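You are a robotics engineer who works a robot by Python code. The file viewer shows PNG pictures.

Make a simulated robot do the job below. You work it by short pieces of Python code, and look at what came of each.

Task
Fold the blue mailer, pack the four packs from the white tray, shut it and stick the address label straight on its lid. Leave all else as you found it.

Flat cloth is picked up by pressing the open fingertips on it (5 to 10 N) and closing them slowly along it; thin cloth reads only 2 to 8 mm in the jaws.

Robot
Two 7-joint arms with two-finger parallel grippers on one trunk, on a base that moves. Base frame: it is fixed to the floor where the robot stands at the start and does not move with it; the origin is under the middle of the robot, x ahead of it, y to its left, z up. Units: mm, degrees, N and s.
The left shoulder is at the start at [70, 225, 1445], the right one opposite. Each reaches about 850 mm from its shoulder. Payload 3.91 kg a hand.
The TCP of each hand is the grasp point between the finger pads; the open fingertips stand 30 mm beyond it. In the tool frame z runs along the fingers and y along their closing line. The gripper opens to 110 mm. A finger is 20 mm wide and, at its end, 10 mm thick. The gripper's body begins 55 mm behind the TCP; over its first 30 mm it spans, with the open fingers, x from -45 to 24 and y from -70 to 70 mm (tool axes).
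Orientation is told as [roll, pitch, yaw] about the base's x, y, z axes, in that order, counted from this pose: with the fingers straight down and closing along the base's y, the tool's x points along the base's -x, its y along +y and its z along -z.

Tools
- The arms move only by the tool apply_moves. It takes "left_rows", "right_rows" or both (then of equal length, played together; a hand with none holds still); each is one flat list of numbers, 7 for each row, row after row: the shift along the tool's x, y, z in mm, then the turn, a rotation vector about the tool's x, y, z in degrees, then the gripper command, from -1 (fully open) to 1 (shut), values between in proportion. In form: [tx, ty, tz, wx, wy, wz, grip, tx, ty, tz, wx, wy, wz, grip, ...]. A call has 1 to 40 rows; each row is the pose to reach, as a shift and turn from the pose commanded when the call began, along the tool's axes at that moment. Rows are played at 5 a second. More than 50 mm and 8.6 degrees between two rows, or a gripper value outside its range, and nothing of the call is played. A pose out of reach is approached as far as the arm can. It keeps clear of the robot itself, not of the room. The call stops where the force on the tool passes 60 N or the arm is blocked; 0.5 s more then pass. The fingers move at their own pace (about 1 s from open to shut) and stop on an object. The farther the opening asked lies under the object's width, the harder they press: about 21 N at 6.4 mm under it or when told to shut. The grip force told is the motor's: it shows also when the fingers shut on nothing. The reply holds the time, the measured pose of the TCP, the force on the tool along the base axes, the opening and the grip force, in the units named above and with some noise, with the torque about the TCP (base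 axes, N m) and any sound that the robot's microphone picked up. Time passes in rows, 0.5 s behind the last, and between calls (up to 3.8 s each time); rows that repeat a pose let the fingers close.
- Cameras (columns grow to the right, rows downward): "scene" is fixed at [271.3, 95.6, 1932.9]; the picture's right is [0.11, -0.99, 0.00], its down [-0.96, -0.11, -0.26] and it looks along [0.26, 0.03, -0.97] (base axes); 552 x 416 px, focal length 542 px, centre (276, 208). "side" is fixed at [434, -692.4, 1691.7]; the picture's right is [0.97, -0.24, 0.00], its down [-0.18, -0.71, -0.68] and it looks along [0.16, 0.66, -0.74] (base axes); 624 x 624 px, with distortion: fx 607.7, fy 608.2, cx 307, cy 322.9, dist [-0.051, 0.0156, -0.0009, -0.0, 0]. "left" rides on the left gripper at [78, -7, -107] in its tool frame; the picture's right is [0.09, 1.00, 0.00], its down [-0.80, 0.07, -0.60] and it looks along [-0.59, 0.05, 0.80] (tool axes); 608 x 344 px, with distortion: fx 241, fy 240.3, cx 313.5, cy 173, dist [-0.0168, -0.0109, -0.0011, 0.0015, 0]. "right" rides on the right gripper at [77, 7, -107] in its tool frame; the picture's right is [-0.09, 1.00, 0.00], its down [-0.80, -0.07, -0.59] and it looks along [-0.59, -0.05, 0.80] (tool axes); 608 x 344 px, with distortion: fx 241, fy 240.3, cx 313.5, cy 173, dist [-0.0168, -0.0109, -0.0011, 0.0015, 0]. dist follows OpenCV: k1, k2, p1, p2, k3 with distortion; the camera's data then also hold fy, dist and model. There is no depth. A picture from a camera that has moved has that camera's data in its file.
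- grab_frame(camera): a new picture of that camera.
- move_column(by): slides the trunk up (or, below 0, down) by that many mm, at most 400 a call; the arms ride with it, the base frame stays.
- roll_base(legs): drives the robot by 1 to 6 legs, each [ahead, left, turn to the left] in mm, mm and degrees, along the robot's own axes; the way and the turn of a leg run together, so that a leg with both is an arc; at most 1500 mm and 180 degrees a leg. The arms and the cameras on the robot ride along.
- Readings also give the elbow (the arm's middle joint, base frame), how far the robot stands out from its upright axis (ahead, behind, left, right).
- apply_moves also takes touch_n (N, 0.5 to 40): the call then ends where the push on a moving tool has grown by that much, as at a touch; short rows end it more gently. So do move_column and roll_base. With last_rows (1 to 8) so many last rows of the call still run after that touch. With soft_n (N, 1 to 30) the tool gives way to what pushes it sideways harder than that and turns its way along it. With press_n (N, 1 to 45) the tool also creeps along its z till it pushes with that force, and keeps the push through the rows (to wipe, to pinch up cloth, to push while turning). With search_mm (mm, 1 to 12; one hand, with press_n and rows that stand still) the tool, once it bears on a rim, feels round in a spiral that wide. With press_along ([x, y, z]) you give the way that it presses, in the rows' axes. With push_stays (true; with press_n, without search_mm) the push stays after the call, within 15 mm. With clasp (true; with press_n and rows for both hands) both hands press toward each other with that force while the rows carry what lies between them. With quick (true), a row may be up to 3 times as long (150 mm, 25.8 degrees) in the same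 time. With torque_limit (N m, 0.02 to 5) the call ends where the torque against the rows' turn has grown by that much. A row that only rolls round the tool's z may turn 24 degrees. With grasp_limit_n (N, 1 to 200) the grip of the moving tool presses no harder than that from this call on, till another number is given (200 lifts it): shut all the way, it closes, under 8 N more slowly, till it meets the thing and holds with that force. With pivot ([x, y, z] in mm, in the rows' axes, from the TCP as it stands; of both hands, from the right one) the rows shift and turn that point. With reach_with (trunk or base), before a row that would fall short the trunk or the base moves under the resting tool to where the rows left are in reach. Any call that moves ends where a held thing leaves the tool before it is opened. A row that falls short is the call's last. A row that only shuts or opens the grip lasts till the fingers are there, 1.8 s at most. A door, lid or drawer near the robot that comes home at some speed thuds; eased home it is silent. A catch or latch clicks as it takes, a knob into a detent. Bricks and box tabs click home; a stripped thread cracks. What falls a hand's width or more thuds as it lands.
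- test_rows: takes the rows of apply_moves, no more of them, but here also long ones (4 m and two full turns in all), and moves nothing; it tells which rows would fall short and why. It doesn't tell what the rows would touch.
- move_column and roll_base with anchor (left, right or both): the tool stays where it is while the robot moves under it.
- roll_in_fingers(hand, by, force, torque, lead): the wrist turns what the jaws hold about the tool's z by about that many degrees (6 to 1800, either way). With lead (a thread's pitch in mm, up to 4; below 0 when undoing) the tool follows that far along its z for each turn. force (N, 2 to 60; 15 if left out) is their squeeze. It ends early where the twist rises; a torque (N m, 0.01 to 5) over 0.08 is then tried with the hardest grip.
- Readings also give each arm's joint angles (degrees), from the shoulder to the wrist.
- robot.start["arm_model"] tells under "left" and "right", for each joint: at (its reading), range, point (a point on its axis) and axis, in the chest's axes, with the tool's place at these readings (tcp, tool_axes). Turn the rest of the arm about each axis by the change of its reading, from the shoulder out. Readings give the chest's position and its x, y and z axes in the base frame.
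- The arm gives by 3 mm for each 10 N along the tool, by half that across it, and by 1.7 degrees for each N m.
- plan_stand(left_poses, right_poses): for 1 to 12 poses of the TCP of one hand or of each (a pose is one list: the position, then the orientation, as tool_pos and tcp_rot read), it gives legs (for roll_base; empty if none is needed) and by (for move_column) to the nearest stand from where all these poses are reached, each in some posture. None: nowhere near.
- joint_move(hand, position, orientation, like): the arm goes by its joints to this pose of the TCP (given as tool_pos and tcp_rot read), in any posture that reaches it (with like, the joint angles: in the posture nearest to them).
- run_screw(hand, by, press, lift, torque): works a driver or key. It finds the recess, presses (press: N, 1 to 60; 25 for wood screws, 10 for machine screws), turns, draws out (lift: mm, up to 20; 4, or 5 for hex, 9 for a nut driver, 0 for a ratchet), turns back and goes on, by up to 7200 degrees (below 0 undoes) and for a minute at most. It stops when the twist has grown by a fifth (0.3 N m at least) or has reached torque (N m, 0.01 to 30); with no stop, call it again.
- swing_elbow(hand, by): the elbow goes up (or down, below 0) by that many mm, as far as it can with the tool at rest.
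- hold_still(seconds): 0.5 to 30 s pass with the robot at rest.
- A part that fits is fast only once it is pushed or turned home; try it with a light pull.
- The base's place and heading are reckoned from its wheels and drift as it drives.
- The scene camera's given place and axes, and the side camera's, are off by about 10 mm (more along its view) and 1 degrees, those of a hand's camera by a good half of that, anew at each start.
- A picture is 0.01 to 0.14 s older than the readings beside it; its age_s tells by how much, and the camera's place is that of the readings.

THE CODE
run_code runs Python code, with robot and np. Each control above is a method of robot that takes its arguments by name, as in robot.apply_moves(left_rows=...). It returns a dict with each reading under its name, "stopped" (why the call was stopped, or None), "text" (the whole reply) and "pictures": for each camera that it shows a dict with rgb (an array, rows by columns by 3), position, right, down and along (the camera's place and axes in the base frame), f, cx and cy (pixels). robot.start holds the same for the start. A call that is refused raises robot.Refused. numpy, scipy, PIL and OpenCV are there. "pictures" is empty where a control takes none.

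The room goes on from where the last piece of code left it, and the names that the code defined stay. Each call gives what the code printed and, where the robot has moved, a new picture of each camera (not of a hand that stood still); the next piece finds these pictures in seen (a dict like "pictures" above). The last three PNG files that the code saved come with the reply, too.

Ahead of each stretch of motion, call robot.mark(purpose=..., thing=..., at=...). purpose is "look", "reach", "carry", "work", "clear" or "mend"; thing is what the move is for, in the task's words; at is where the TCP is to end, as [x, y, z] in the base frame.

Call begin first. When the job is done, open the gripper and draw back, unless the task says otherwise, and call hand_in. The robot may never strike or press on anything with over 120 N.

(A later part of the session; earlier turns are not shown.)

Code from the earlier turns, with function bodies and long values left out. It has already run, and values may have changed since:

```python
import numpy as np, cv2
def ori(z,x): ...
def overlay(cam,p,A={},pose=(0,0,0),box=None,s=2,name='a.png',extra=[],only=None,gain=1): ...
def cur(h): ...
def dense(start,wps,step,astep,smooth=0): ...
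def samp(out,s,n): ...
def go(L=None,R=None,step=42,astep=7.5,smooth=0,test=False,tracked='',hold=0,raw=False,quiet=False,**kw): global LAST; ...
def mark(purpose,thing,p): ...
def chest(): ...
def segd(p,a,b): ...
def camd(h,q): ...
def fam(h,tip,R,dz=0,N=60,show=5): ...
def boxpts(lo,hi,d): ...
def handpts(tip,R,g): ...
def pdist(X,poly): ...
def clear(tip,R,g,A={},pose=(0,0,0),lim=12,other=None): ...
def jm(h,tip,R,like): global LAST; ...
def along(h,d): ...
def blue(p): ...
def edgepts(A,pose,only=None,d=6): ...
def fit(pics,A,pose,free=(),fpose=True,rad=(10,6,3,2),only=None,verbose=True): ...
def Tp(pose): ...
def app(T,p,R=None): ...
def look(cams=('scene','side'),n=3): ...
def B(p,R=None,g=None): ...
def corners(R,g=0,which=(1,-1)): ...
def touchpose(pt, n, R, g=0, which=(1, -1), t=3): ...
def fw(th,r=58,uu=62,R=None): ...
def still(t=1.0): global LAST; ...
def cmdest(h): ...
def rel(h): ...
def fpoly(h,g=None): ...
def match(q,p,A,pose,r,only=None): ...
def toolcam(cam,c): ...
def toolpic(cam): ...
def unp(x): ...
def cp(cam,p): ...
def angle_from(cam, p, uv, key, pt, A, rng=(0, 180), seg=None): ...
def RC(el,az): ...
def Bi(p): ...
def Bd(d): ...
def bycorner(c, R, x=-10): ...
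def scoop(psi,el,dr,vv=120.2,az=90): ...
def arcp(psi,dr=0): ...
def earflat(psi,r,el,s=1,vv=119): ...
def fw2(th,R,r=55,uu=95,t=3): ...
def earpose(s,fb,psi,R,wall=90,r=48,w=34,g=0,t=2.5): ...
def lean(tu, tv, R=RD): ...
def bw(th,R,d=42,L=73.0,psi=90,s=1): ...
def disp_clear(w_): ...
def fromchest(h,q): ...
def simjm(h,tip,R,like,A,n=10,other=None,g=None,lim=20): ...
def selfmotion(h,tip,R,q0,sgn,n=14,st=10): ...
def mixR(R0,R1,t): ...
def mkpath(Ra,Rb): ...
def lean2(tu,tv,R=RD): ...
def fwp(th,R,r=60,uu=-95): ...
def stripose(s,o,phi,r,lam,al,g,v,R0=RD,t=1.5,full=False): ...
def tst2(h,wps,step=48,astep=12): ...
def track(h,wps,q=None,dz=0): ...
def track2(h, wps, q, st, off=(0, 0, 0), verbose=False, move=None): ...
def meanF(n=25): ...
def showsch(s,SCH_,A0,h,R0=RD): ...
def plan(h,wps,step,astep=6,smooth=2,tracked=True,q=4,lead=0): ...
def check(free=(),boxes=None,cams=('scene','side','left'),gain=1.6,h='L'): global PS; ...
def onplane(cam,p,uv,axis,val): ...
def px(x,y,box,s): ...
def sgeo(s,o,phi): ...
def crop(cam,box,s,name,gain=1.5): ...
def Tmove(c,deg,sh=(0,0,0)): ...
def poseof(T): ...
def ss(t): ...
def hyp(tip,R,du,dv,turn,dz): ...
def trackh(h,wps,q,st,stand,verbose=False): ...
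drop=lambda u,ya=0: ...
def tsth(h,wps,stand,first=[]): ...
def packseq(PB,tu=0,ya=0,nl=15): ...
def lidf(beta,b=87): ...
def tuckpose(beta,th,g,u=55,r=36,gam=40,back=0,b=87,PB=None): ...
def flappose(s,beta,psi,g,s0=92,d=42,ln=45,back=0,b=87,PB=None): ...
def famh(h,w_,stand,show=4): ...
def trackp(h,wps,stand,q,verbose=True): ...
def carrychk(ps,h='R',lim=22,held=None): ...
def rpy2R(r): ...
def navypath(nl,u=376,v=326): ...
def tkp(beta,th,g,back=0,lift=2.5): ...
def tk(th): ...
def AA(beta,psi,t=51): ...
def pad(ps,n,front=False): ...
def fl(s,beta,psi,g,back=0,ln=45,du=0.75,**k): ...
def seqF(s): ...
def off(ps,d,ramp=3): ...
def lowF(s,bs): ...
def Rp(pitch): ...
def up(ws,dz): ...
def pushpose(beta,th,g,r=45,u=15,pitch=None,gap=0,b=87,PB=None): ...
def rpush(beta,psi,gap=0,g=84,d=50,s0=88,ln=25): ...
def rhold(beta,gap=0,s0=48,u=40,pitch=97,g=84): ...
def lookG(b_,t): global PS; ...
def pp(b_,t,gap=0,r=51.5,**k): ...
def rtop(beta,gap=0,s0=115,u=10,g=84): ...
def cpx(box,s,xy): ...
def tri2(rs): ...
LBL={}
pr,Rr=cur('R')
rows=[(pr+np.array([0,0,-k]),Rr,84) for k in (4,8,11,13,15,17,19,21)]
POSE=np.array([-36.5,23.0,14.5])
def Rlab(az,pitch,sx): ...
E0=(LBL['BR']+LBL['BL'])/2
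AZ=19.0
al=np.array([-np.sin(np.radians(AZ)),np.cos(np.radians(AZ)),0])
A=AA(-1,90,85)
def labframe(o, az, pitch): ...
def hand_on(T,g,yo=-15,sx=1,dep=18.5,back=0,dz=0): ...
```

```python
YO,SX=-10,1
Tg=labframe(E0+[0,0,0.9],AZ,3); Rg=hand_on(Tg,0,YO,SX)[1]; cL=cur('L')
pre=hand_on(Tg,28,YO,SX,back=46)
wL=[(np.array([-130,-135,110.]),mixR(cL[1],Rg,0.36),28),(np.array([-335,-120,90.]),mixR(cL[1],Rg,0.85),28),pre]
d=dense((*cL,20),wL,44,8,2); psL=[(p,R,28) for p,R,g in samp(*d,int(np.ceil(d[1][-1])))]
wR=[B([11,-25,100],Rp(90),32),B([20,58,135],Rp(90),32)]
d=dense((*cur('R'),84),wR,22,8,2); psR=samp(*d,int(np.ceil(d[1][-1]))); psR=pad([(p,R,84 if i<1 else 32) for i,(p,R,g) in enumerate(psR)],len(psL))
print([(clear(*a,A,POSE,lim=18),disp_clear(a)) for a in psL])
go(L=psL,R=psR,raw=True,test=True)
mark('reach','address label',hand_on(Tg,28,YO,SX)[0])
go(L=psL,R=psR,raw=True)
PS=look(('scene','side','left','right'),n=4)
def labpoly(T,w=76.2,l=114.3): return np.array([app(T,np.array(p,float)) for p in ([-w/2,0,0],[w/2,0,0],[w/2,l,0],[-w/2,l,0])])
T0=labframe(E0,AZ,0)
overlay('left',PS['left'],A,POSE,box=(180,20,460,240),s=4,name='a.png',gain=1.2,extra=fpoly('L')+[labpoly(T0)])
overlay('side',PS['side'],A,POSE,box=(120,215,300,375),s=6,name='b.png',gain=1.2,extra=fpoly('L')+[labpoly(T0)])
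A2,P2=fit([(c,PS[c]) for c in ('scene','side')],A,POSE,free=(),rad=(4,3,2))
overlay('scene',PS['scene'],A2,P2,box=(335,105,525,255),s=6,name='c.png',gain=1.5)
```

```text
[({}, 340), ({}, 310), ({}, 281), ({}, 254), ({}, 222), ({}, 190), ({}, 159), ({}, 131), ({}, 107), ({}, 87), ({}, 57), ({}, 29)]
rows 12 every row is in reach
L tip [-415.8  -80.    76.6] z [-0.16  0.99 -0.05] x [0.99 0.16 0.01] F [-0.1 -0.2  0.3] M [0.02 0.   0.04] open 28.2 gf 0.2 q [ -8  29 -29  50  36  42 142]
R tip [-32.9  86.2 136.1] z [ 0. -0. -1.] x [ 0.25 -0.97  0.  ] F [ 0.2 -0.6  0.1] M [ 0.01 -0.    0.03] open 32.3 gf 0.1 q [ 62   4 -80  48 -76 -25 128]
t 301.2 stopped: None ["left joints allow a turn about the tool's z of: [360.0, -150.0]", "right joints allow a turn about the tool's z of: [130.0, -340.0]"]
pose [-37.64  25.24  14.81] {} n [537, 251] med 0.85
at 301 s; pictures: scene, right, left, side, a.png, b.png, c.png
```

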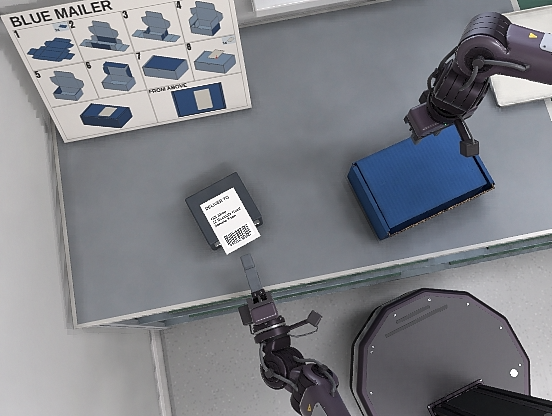

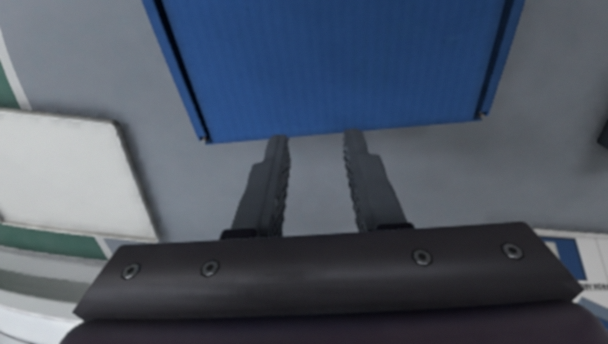

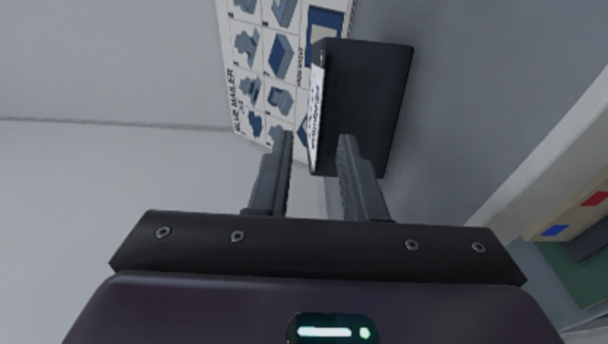

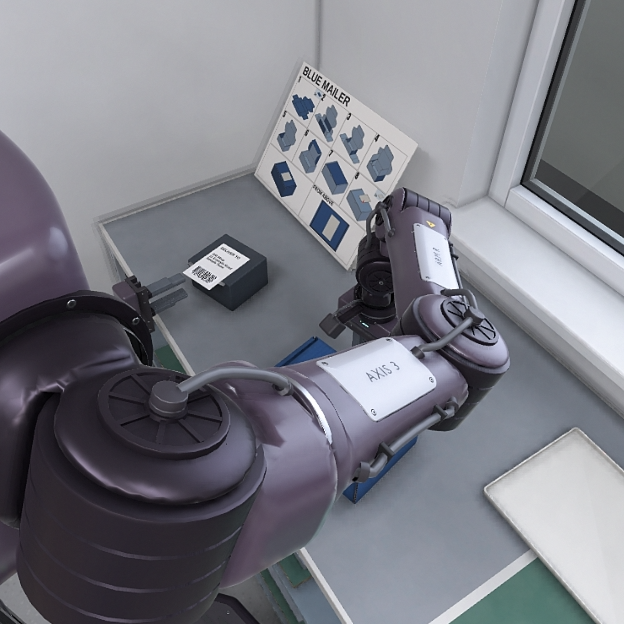

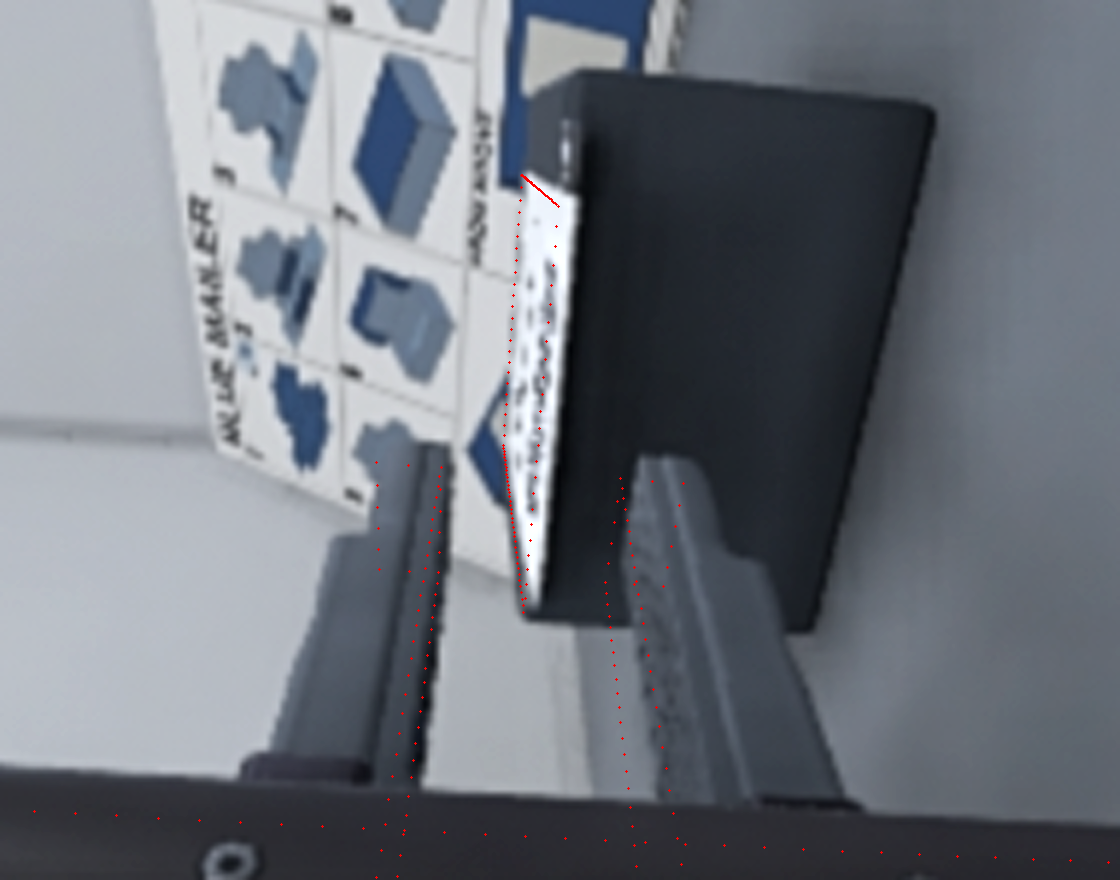

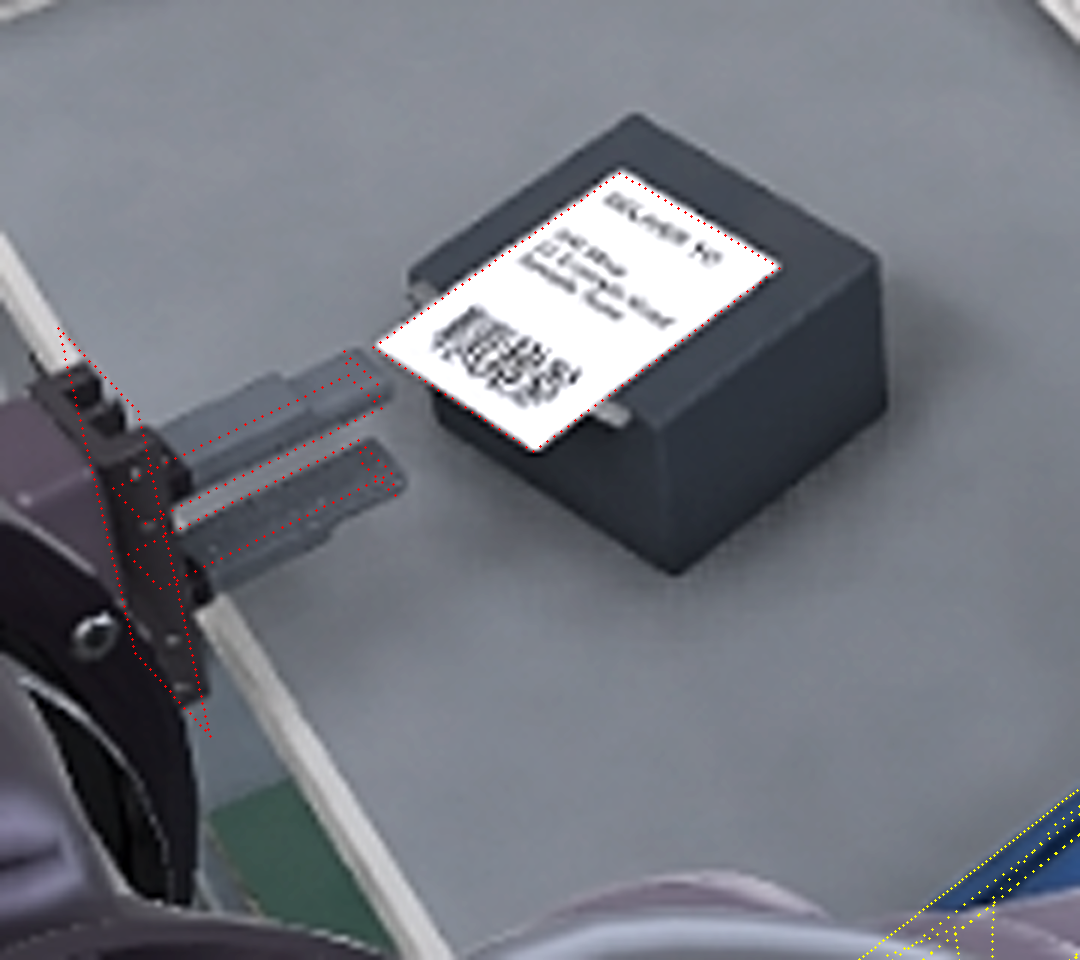

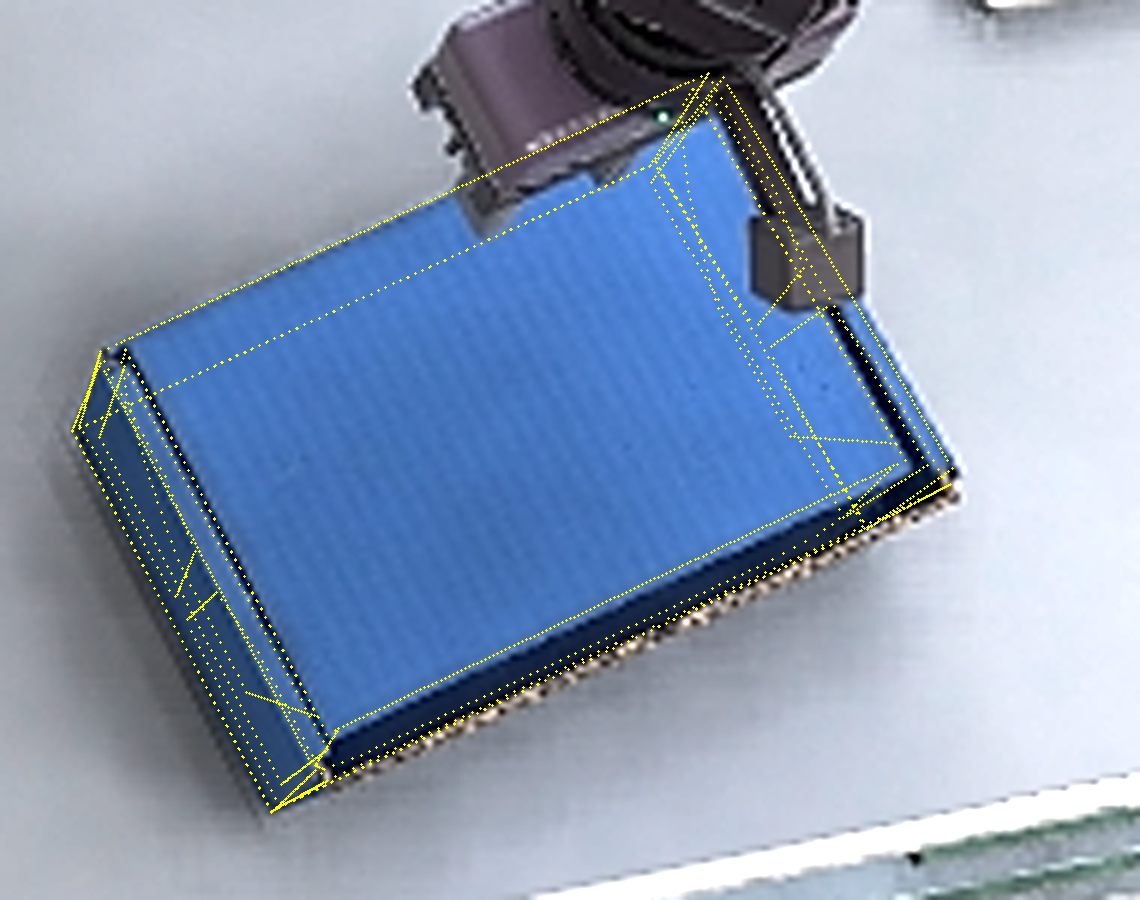

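```python
overlay('scene',PS['scene'],A,POSE,box=(185,180,305,310),s=8,name='a.png',gain=1.3,extra=fpoly('L')+[labpoly(T0)])
```

```text
at 301 s; pictures: a.png
```

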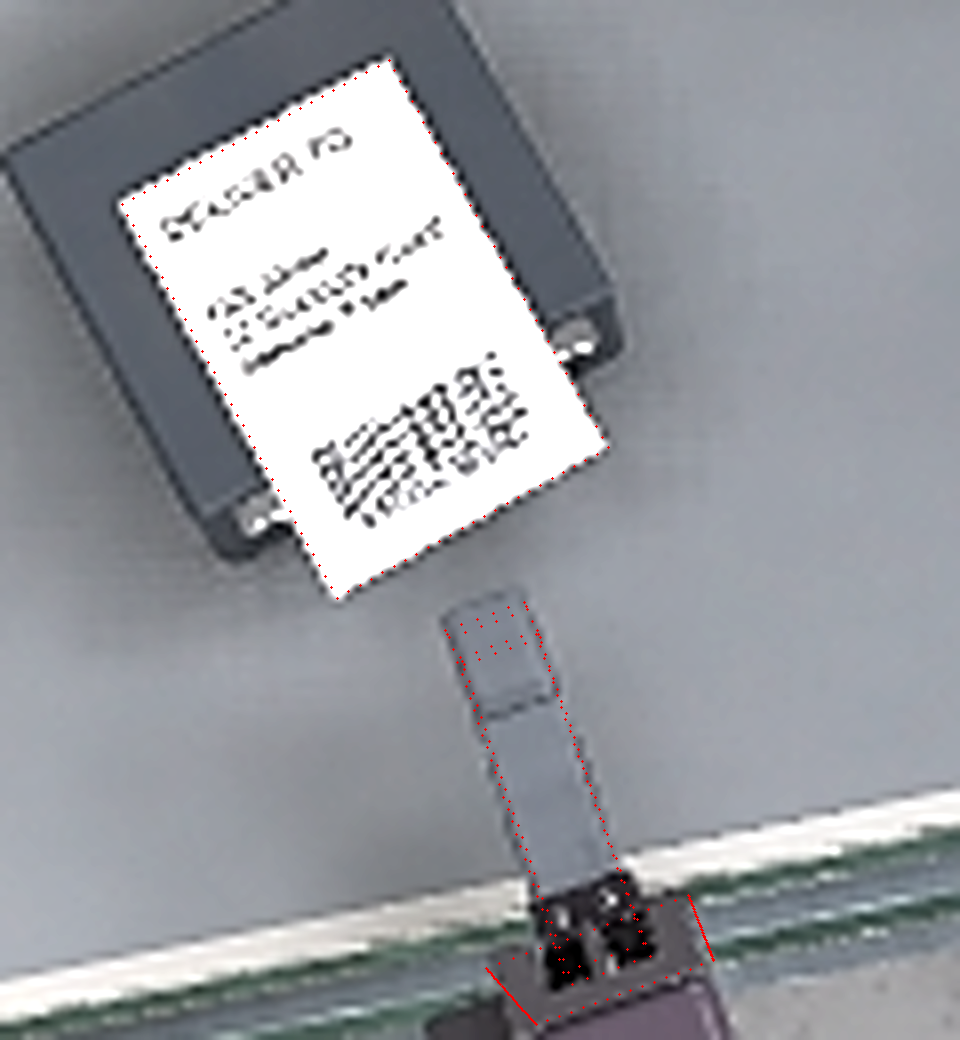

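```python
EG=E0-3*al; EG[2]=73.3
Tg=labframe(EG,AZ,1.5)
rows=[hand_on(Tg,28,YO,SX,back=b_) for b_ in (28,10)]+[hand_on(Tg,0,YO,SX)]*4
go(L=rows,raw=True)
PS=look(('scene','side','left'),n=4)
overlay('left',PS['left'],A,POSE,box=(180,20,460,240),s=4,name='a.png',gain=1.2,extra=fpoly('L'))
overlay('side',PS['side'],A,POSE,box=(120,215,300,375),s=6,name='b.png',gain=1.2,extra=[labpoly(T0)])
overlay('scene',PS['scene'],A,POSE,box=(185,180,305,310),s=8,name='c.png',gain=1.3,extra=fpoly('L')+[labpoly(T0)])
```

```text
L tip [-421.7  -36.6   73.1] z [-0.15  0.99 -0.02] x [0.99 0.15 0.  ] F [-0.9 -1.2  4. ] M [0.22 0.05 0.08] open 0.2 gf 20.2 q [  1  25 -29  40  32  46 140]
R tip [-32.6  85.9 136. ] z [ 0. -0. -1.] x [ 0.25 -0.97  0.  ] F [-0.2  0.6  0.1] M [0.01 0.01 0.02] open 32.3 gf 0.1 q [ 62   4 -80  47 -76 -25 128]
t 302.5 stopped: None ['left_mean force: [-0.42, 0.09, 2.97]', 'right_mean force: [0.29, -0.23, -0.06]', "left joints allow a turn about the tool's z of: [340.0, -120.0]"]
at 303 s; pictures: scene, left, side, a.png, b.png, c.png
```

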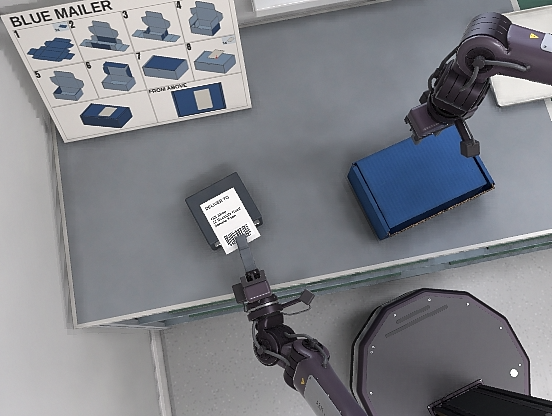

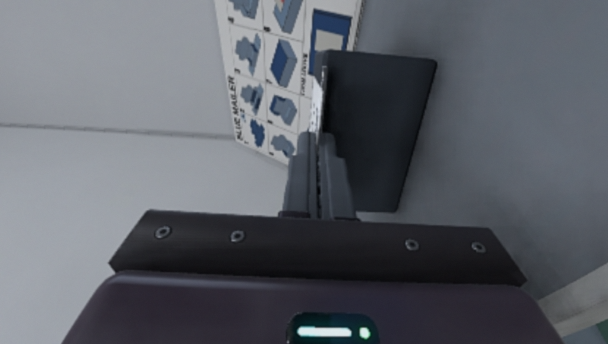

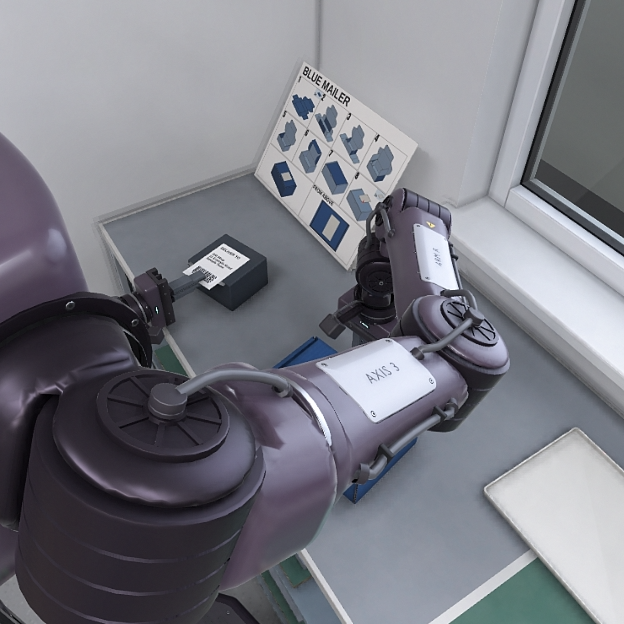

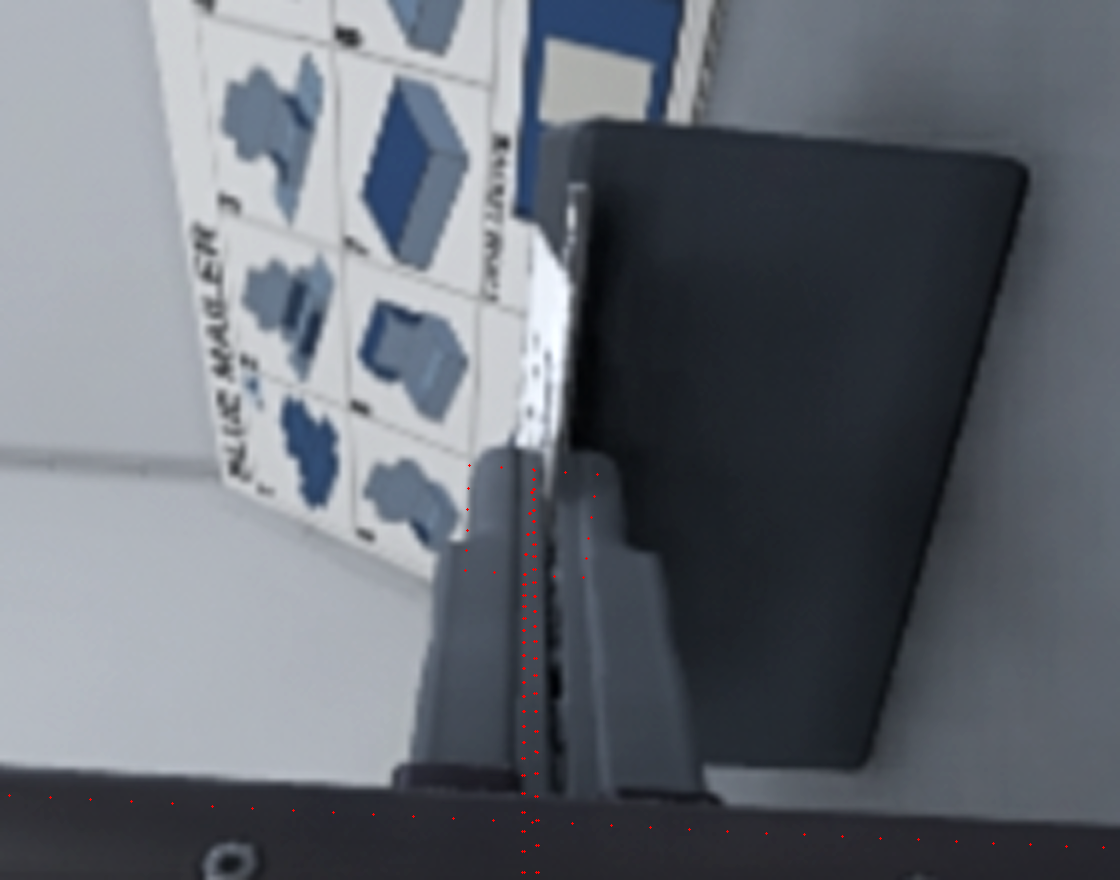

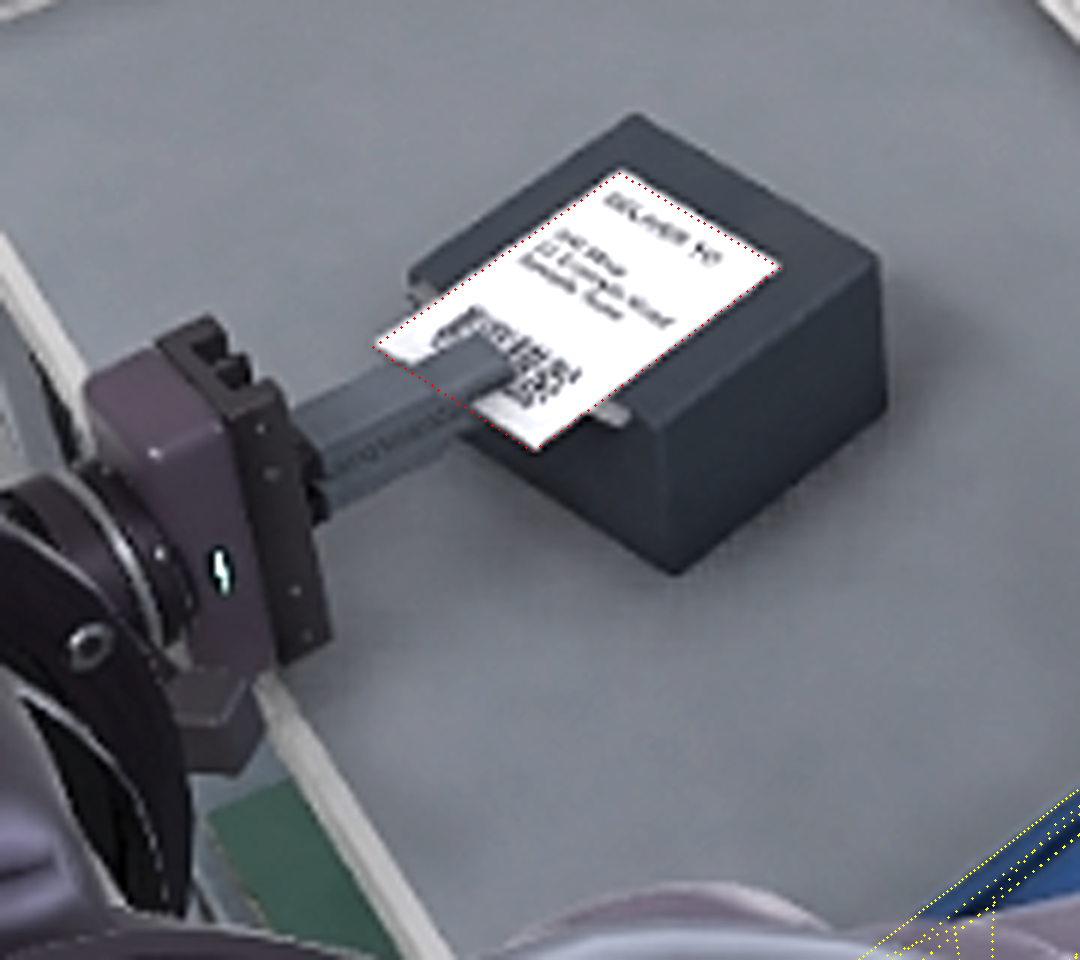

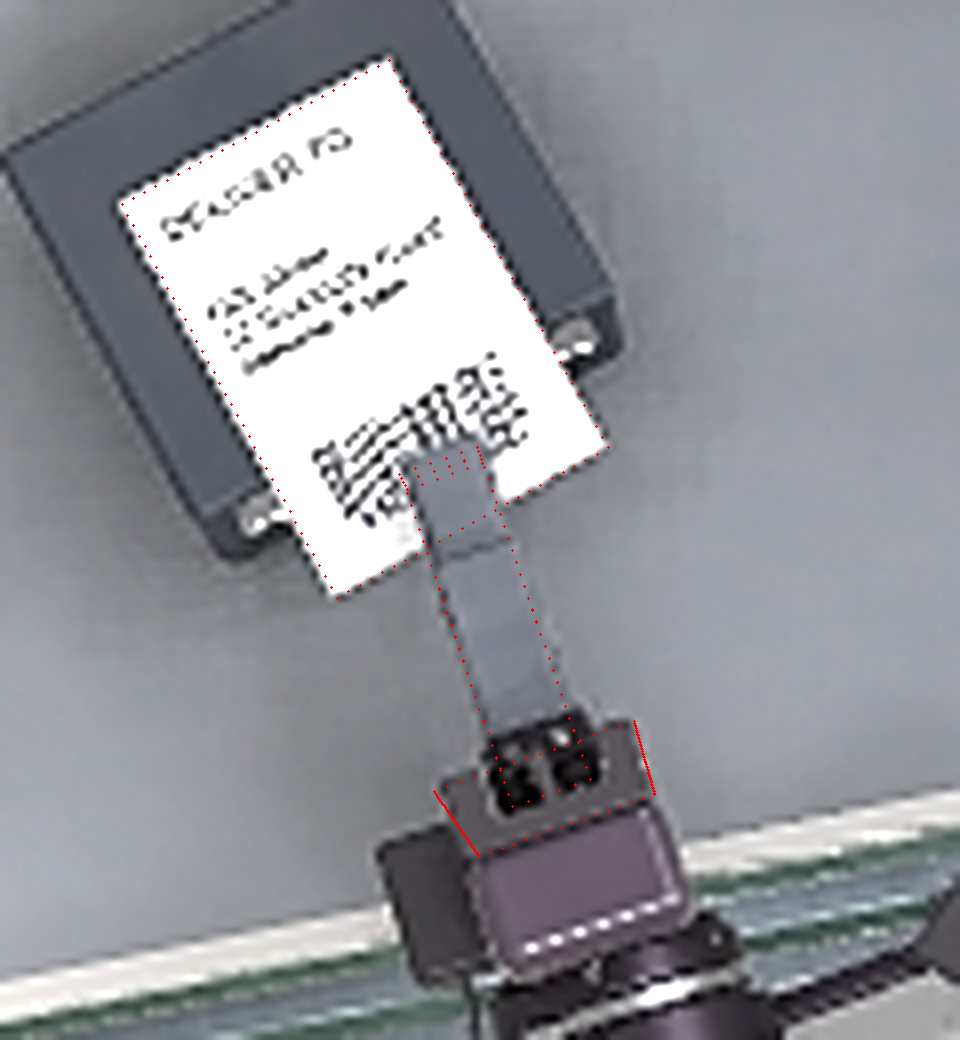

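```python
cL=cur('L')
TH=np.eye(4); TH[:3,:3]=cL[1]; TH[:3,3]=cL[0]
Tlab_in_hand=np.linalg.inv(TH)@labframe(np.array([*EG[:2],cL[0][2]+0.45]),AZ,1.3)
def hand_for(T,g=0,back=0,up=0):
    M=T@np.linalg.inv(Tlab_in_hand); return (M[:3,3]-back*M[:3,2]+up*T[:3,2],M[:3,:3],g)
def lab_far(far,az,pitch):
    T=labframe(far,az,pitch); T[:3,3]=far-114.3*T[:3,1]; return T
far0=EG+114.3*al; far0[2]=73.3-2.4
rows=[hand_for(lab_far(far0+[0,0,z_],AZ,p_)) for z_,p_ in ((1.5,2.5),(2.5,4),(4,5.5),(8,6.5),(14,7))]
print([np.round(r_[0]-cL[0],1) for r_ in rows])
mark('carry','address label',hand_for(lab_far(B([20.5,58,78]),POSE[2],8))[0])
go(L=rows,raw=True,touch_n=14)
PS=look(('scene','side','left'),n=4)
cL=cur('L'); TH[:3,:3]=cL[1]; TH[:3,3]=cL[0]; Tn=TH@Tlab_in_hand; Tn[:3,3]+=3*al
overlay('left',PS['left'],A,POSE,box=(180,20,460,240),s=4,name='a.png',gain=1.2,extra=fpoly('L'))
overlay('side',PS['side'],A,POSE,box=(120,205,300,365),s=6,name='b.png',gain=1.2,extra=[labpoly(Tn)])
overlay('scene',PS['scene'],A,POSE,box=(175,165,305,300),s=8,name='c.png',gain=1.3,extra=[labpoly(Tn)])
```

```text
[array([-0. ,  0.1,  3.5]), array([-0.1,  0.2,  7. ]), array([-0.1,  0.4, 10.9]), array([-0.2,  0.6, 16.6]), array([-0.2,  0.7, 23.4])]
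L tip [-421.9  -35.9   97.2] z [-0.15  0.98 -0.13] x [0.99 0.15 0.02] F [-0.3 -0.2  0.7] M [ 0.02  0.02 -0.01] open 0.2 gf 20.4 q [ -5  36 -35  59  33  29 143]
R tip [-33.   86.2 136.1] z [ 0. -0. -1.] x [ 0.25 -0.97  0.  ] F [ 0.2 -0.6  0.2] M [ 0.    0.01 -0.03] open 32.3 gf 0.0 q [ 62   4 -80  48 -76 -25 128]
t 304.5 stopped: None ["left joints allow a turn about the tool's z of: [360.0, -160.0]"]
at 304 s; pictures: scene, left, side, a.png, b.png, c.png
```

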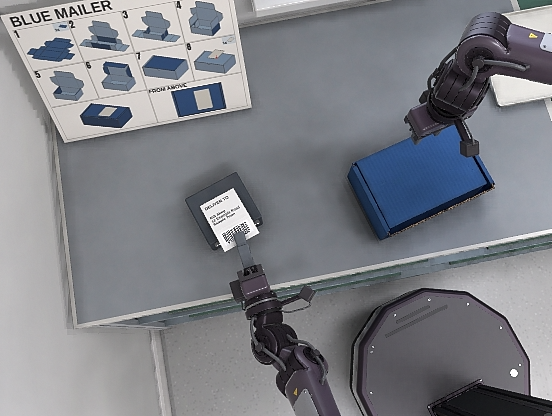

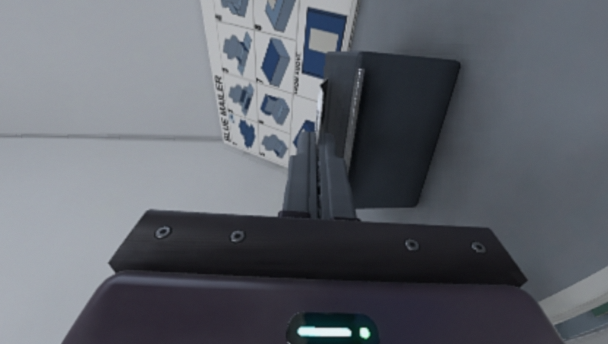

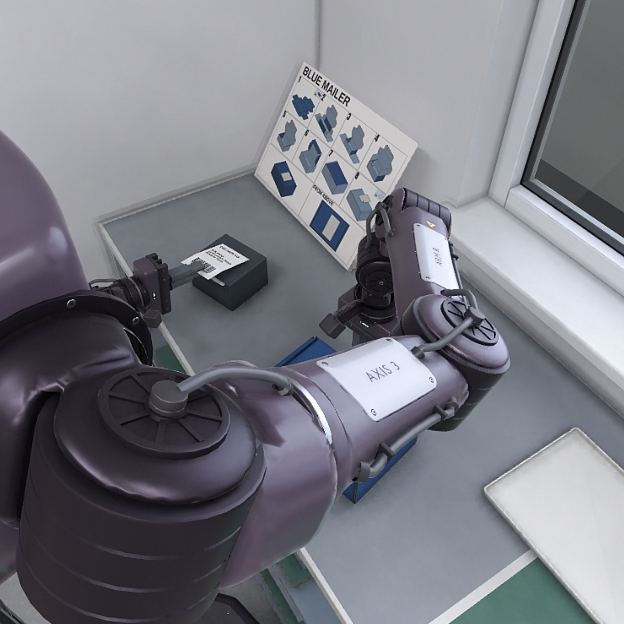

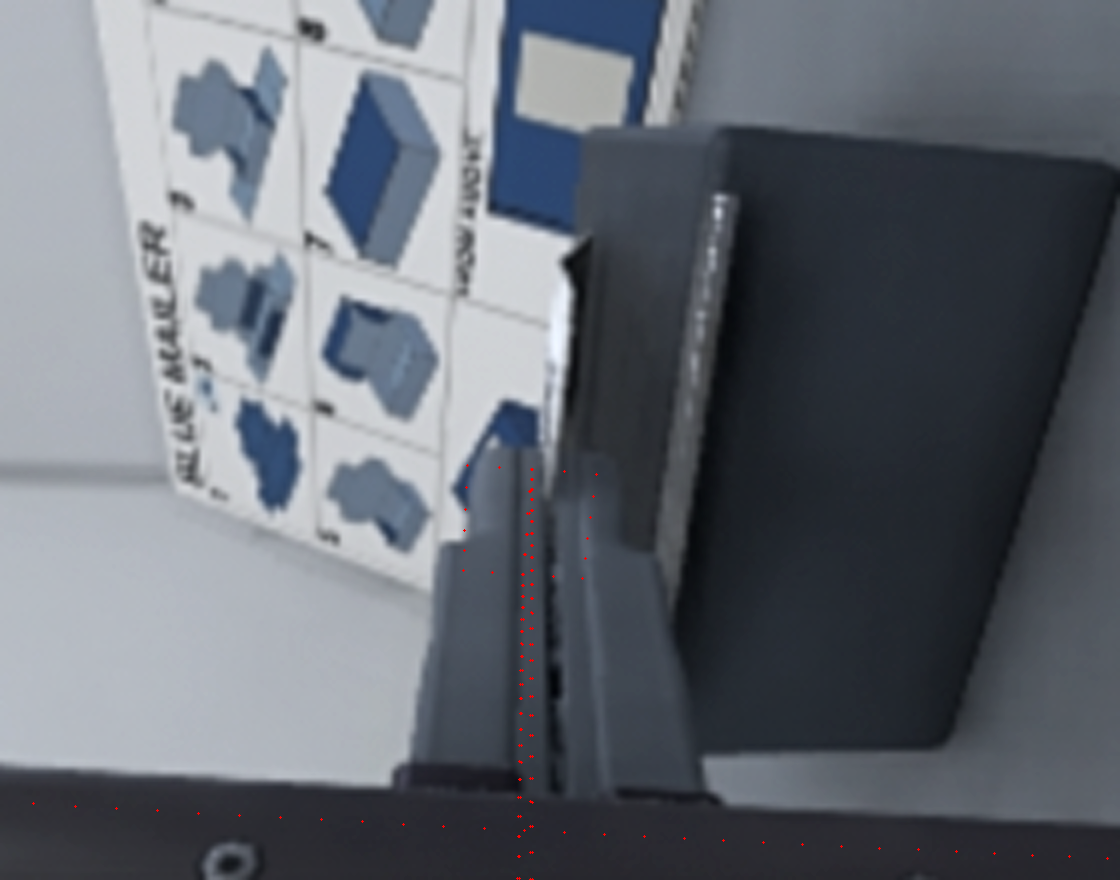

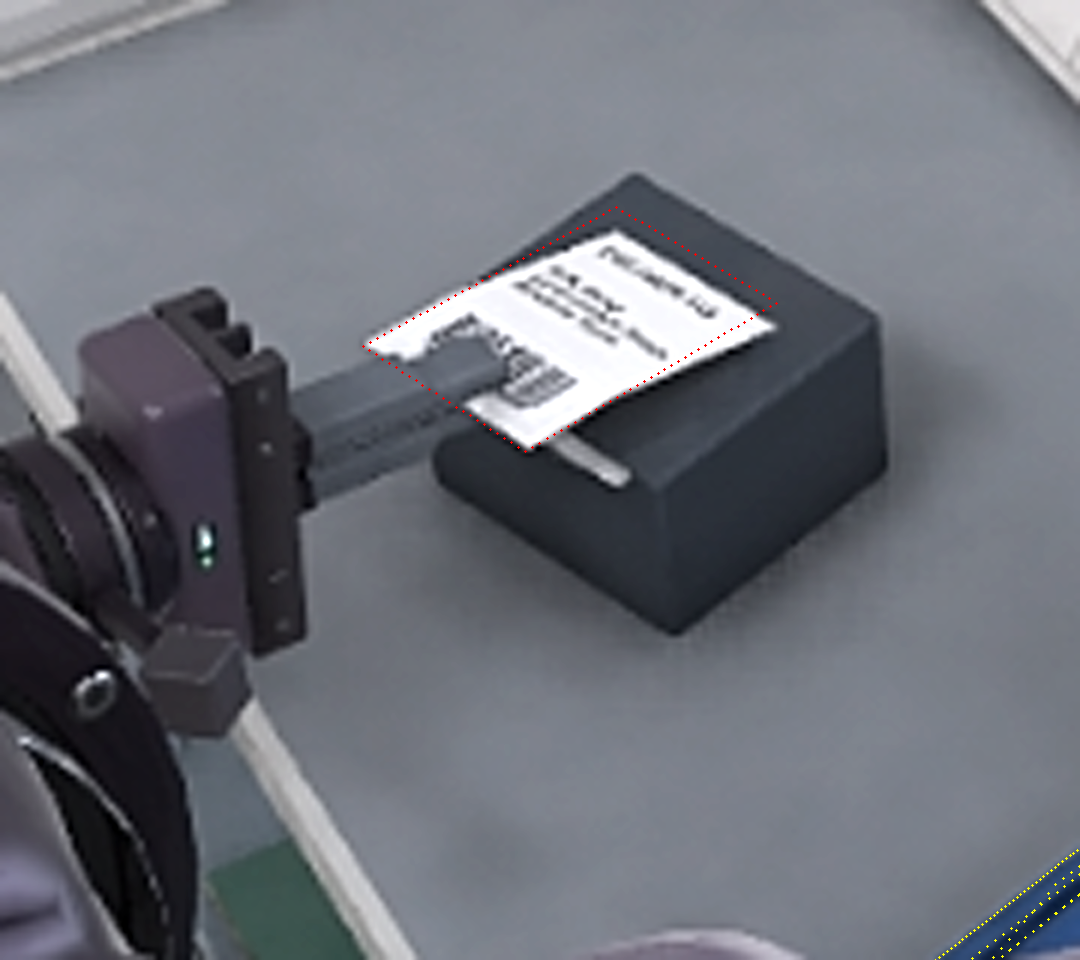

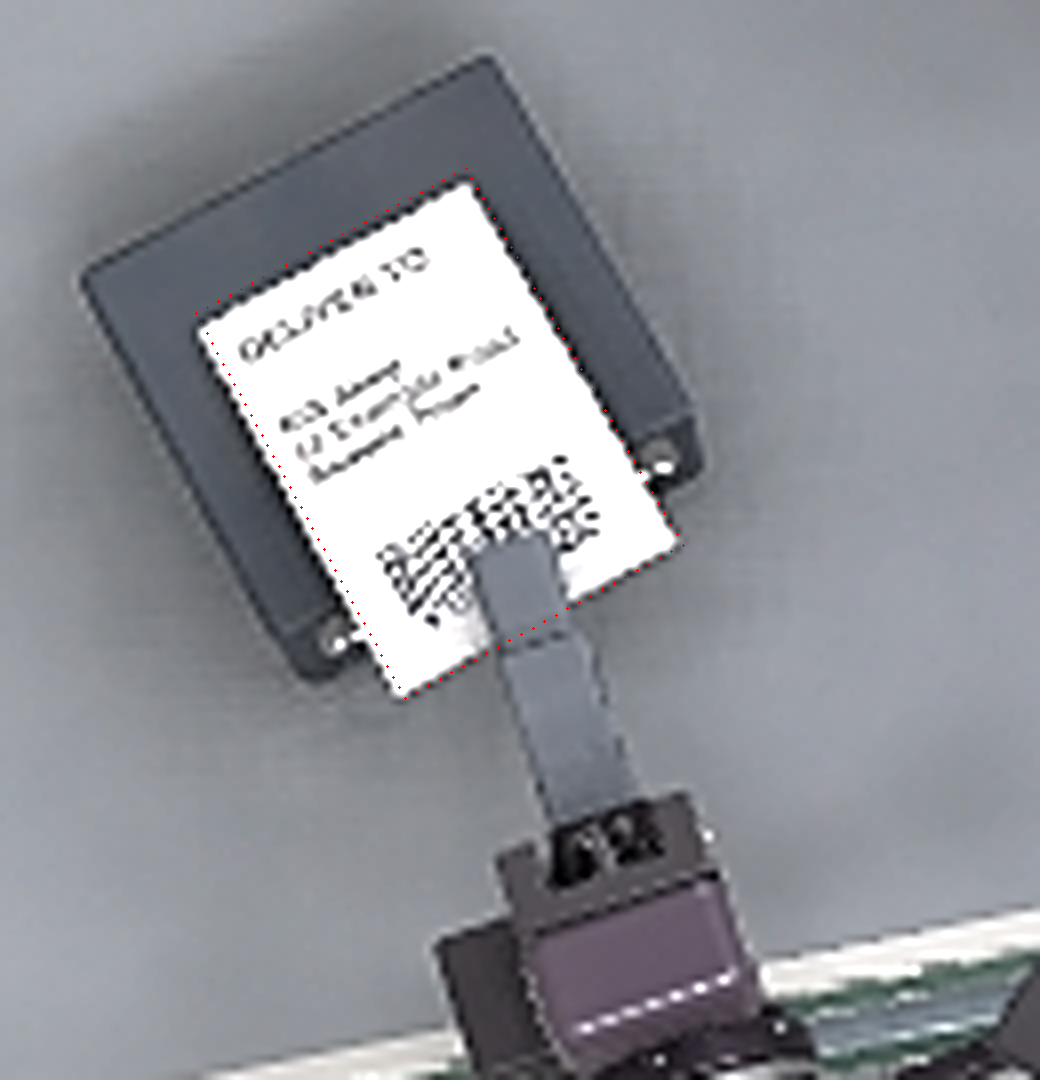

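```python
N0=np.array([*EG[:2],0])
rows=[hand_for(labframe(N0+[du,0,w_],AZ,p_)) for du,w_,p_ in ((0,110,6),(0,122,4),(4,134,2),(12,142,0))]
go(L=rows,raw=True)
def lablook(bs=(120,185,300,345),bc=(165,155,305,300)):
    global PS,Tn
    PS=look(('scene','side','left','right'),n=4)
    cL=cur('L'); TH[:3,:3]=cL[1]; TH[:3,3]=cL[0]; Tn=TH@Tlab_in_hand; Tn[:3,3]+=3*Tn[:3,1]
    overlay('left',PS['left'],A,POSE,box=(200,20,480,240),s=4,name='a.png',gain=1.2,extra=fpoly('L')+[labpoly(Tn)])
    overlay('side',PS['side'],A,POSE,box=bs,s=6,name='b.png',gain=1.2,extra=[labpoly(Tn)])
    overlay('scene',PS['scene'],A,POSE,box=bc,s=7,name='c.png',gain=1.3,extra=[labpoly(Tn)])
lablook()
```

```text
L tip [-410.1  -36.5  140.4] z [-0.16  0.99  0.  ] x [ 0.99  0.16 -0.  ] F [ 0.1 -0.3  0.2] M [ 0.02 -0.02  0.02] open 0.2 gf 19.6 q [ -9  37 -32  66  38  31 141]
R tip [-32.9  86.2 136. ] z [ 0. -0. -1.] x [ 0.25 -0.97  0.  ] F [ 0.  -0.3  0. ] M [-0.01  0.   -0.03] open 32.3 gf 0.0 q [ 62   4 -80  48 -76 -25 128]
t 305.8 stopped: None ["left joints allow a turn about the tool's z of: [350.0, -130.0]"]
at 306 s; pictures: scene, left, side, a.png, b.png, c.png
```

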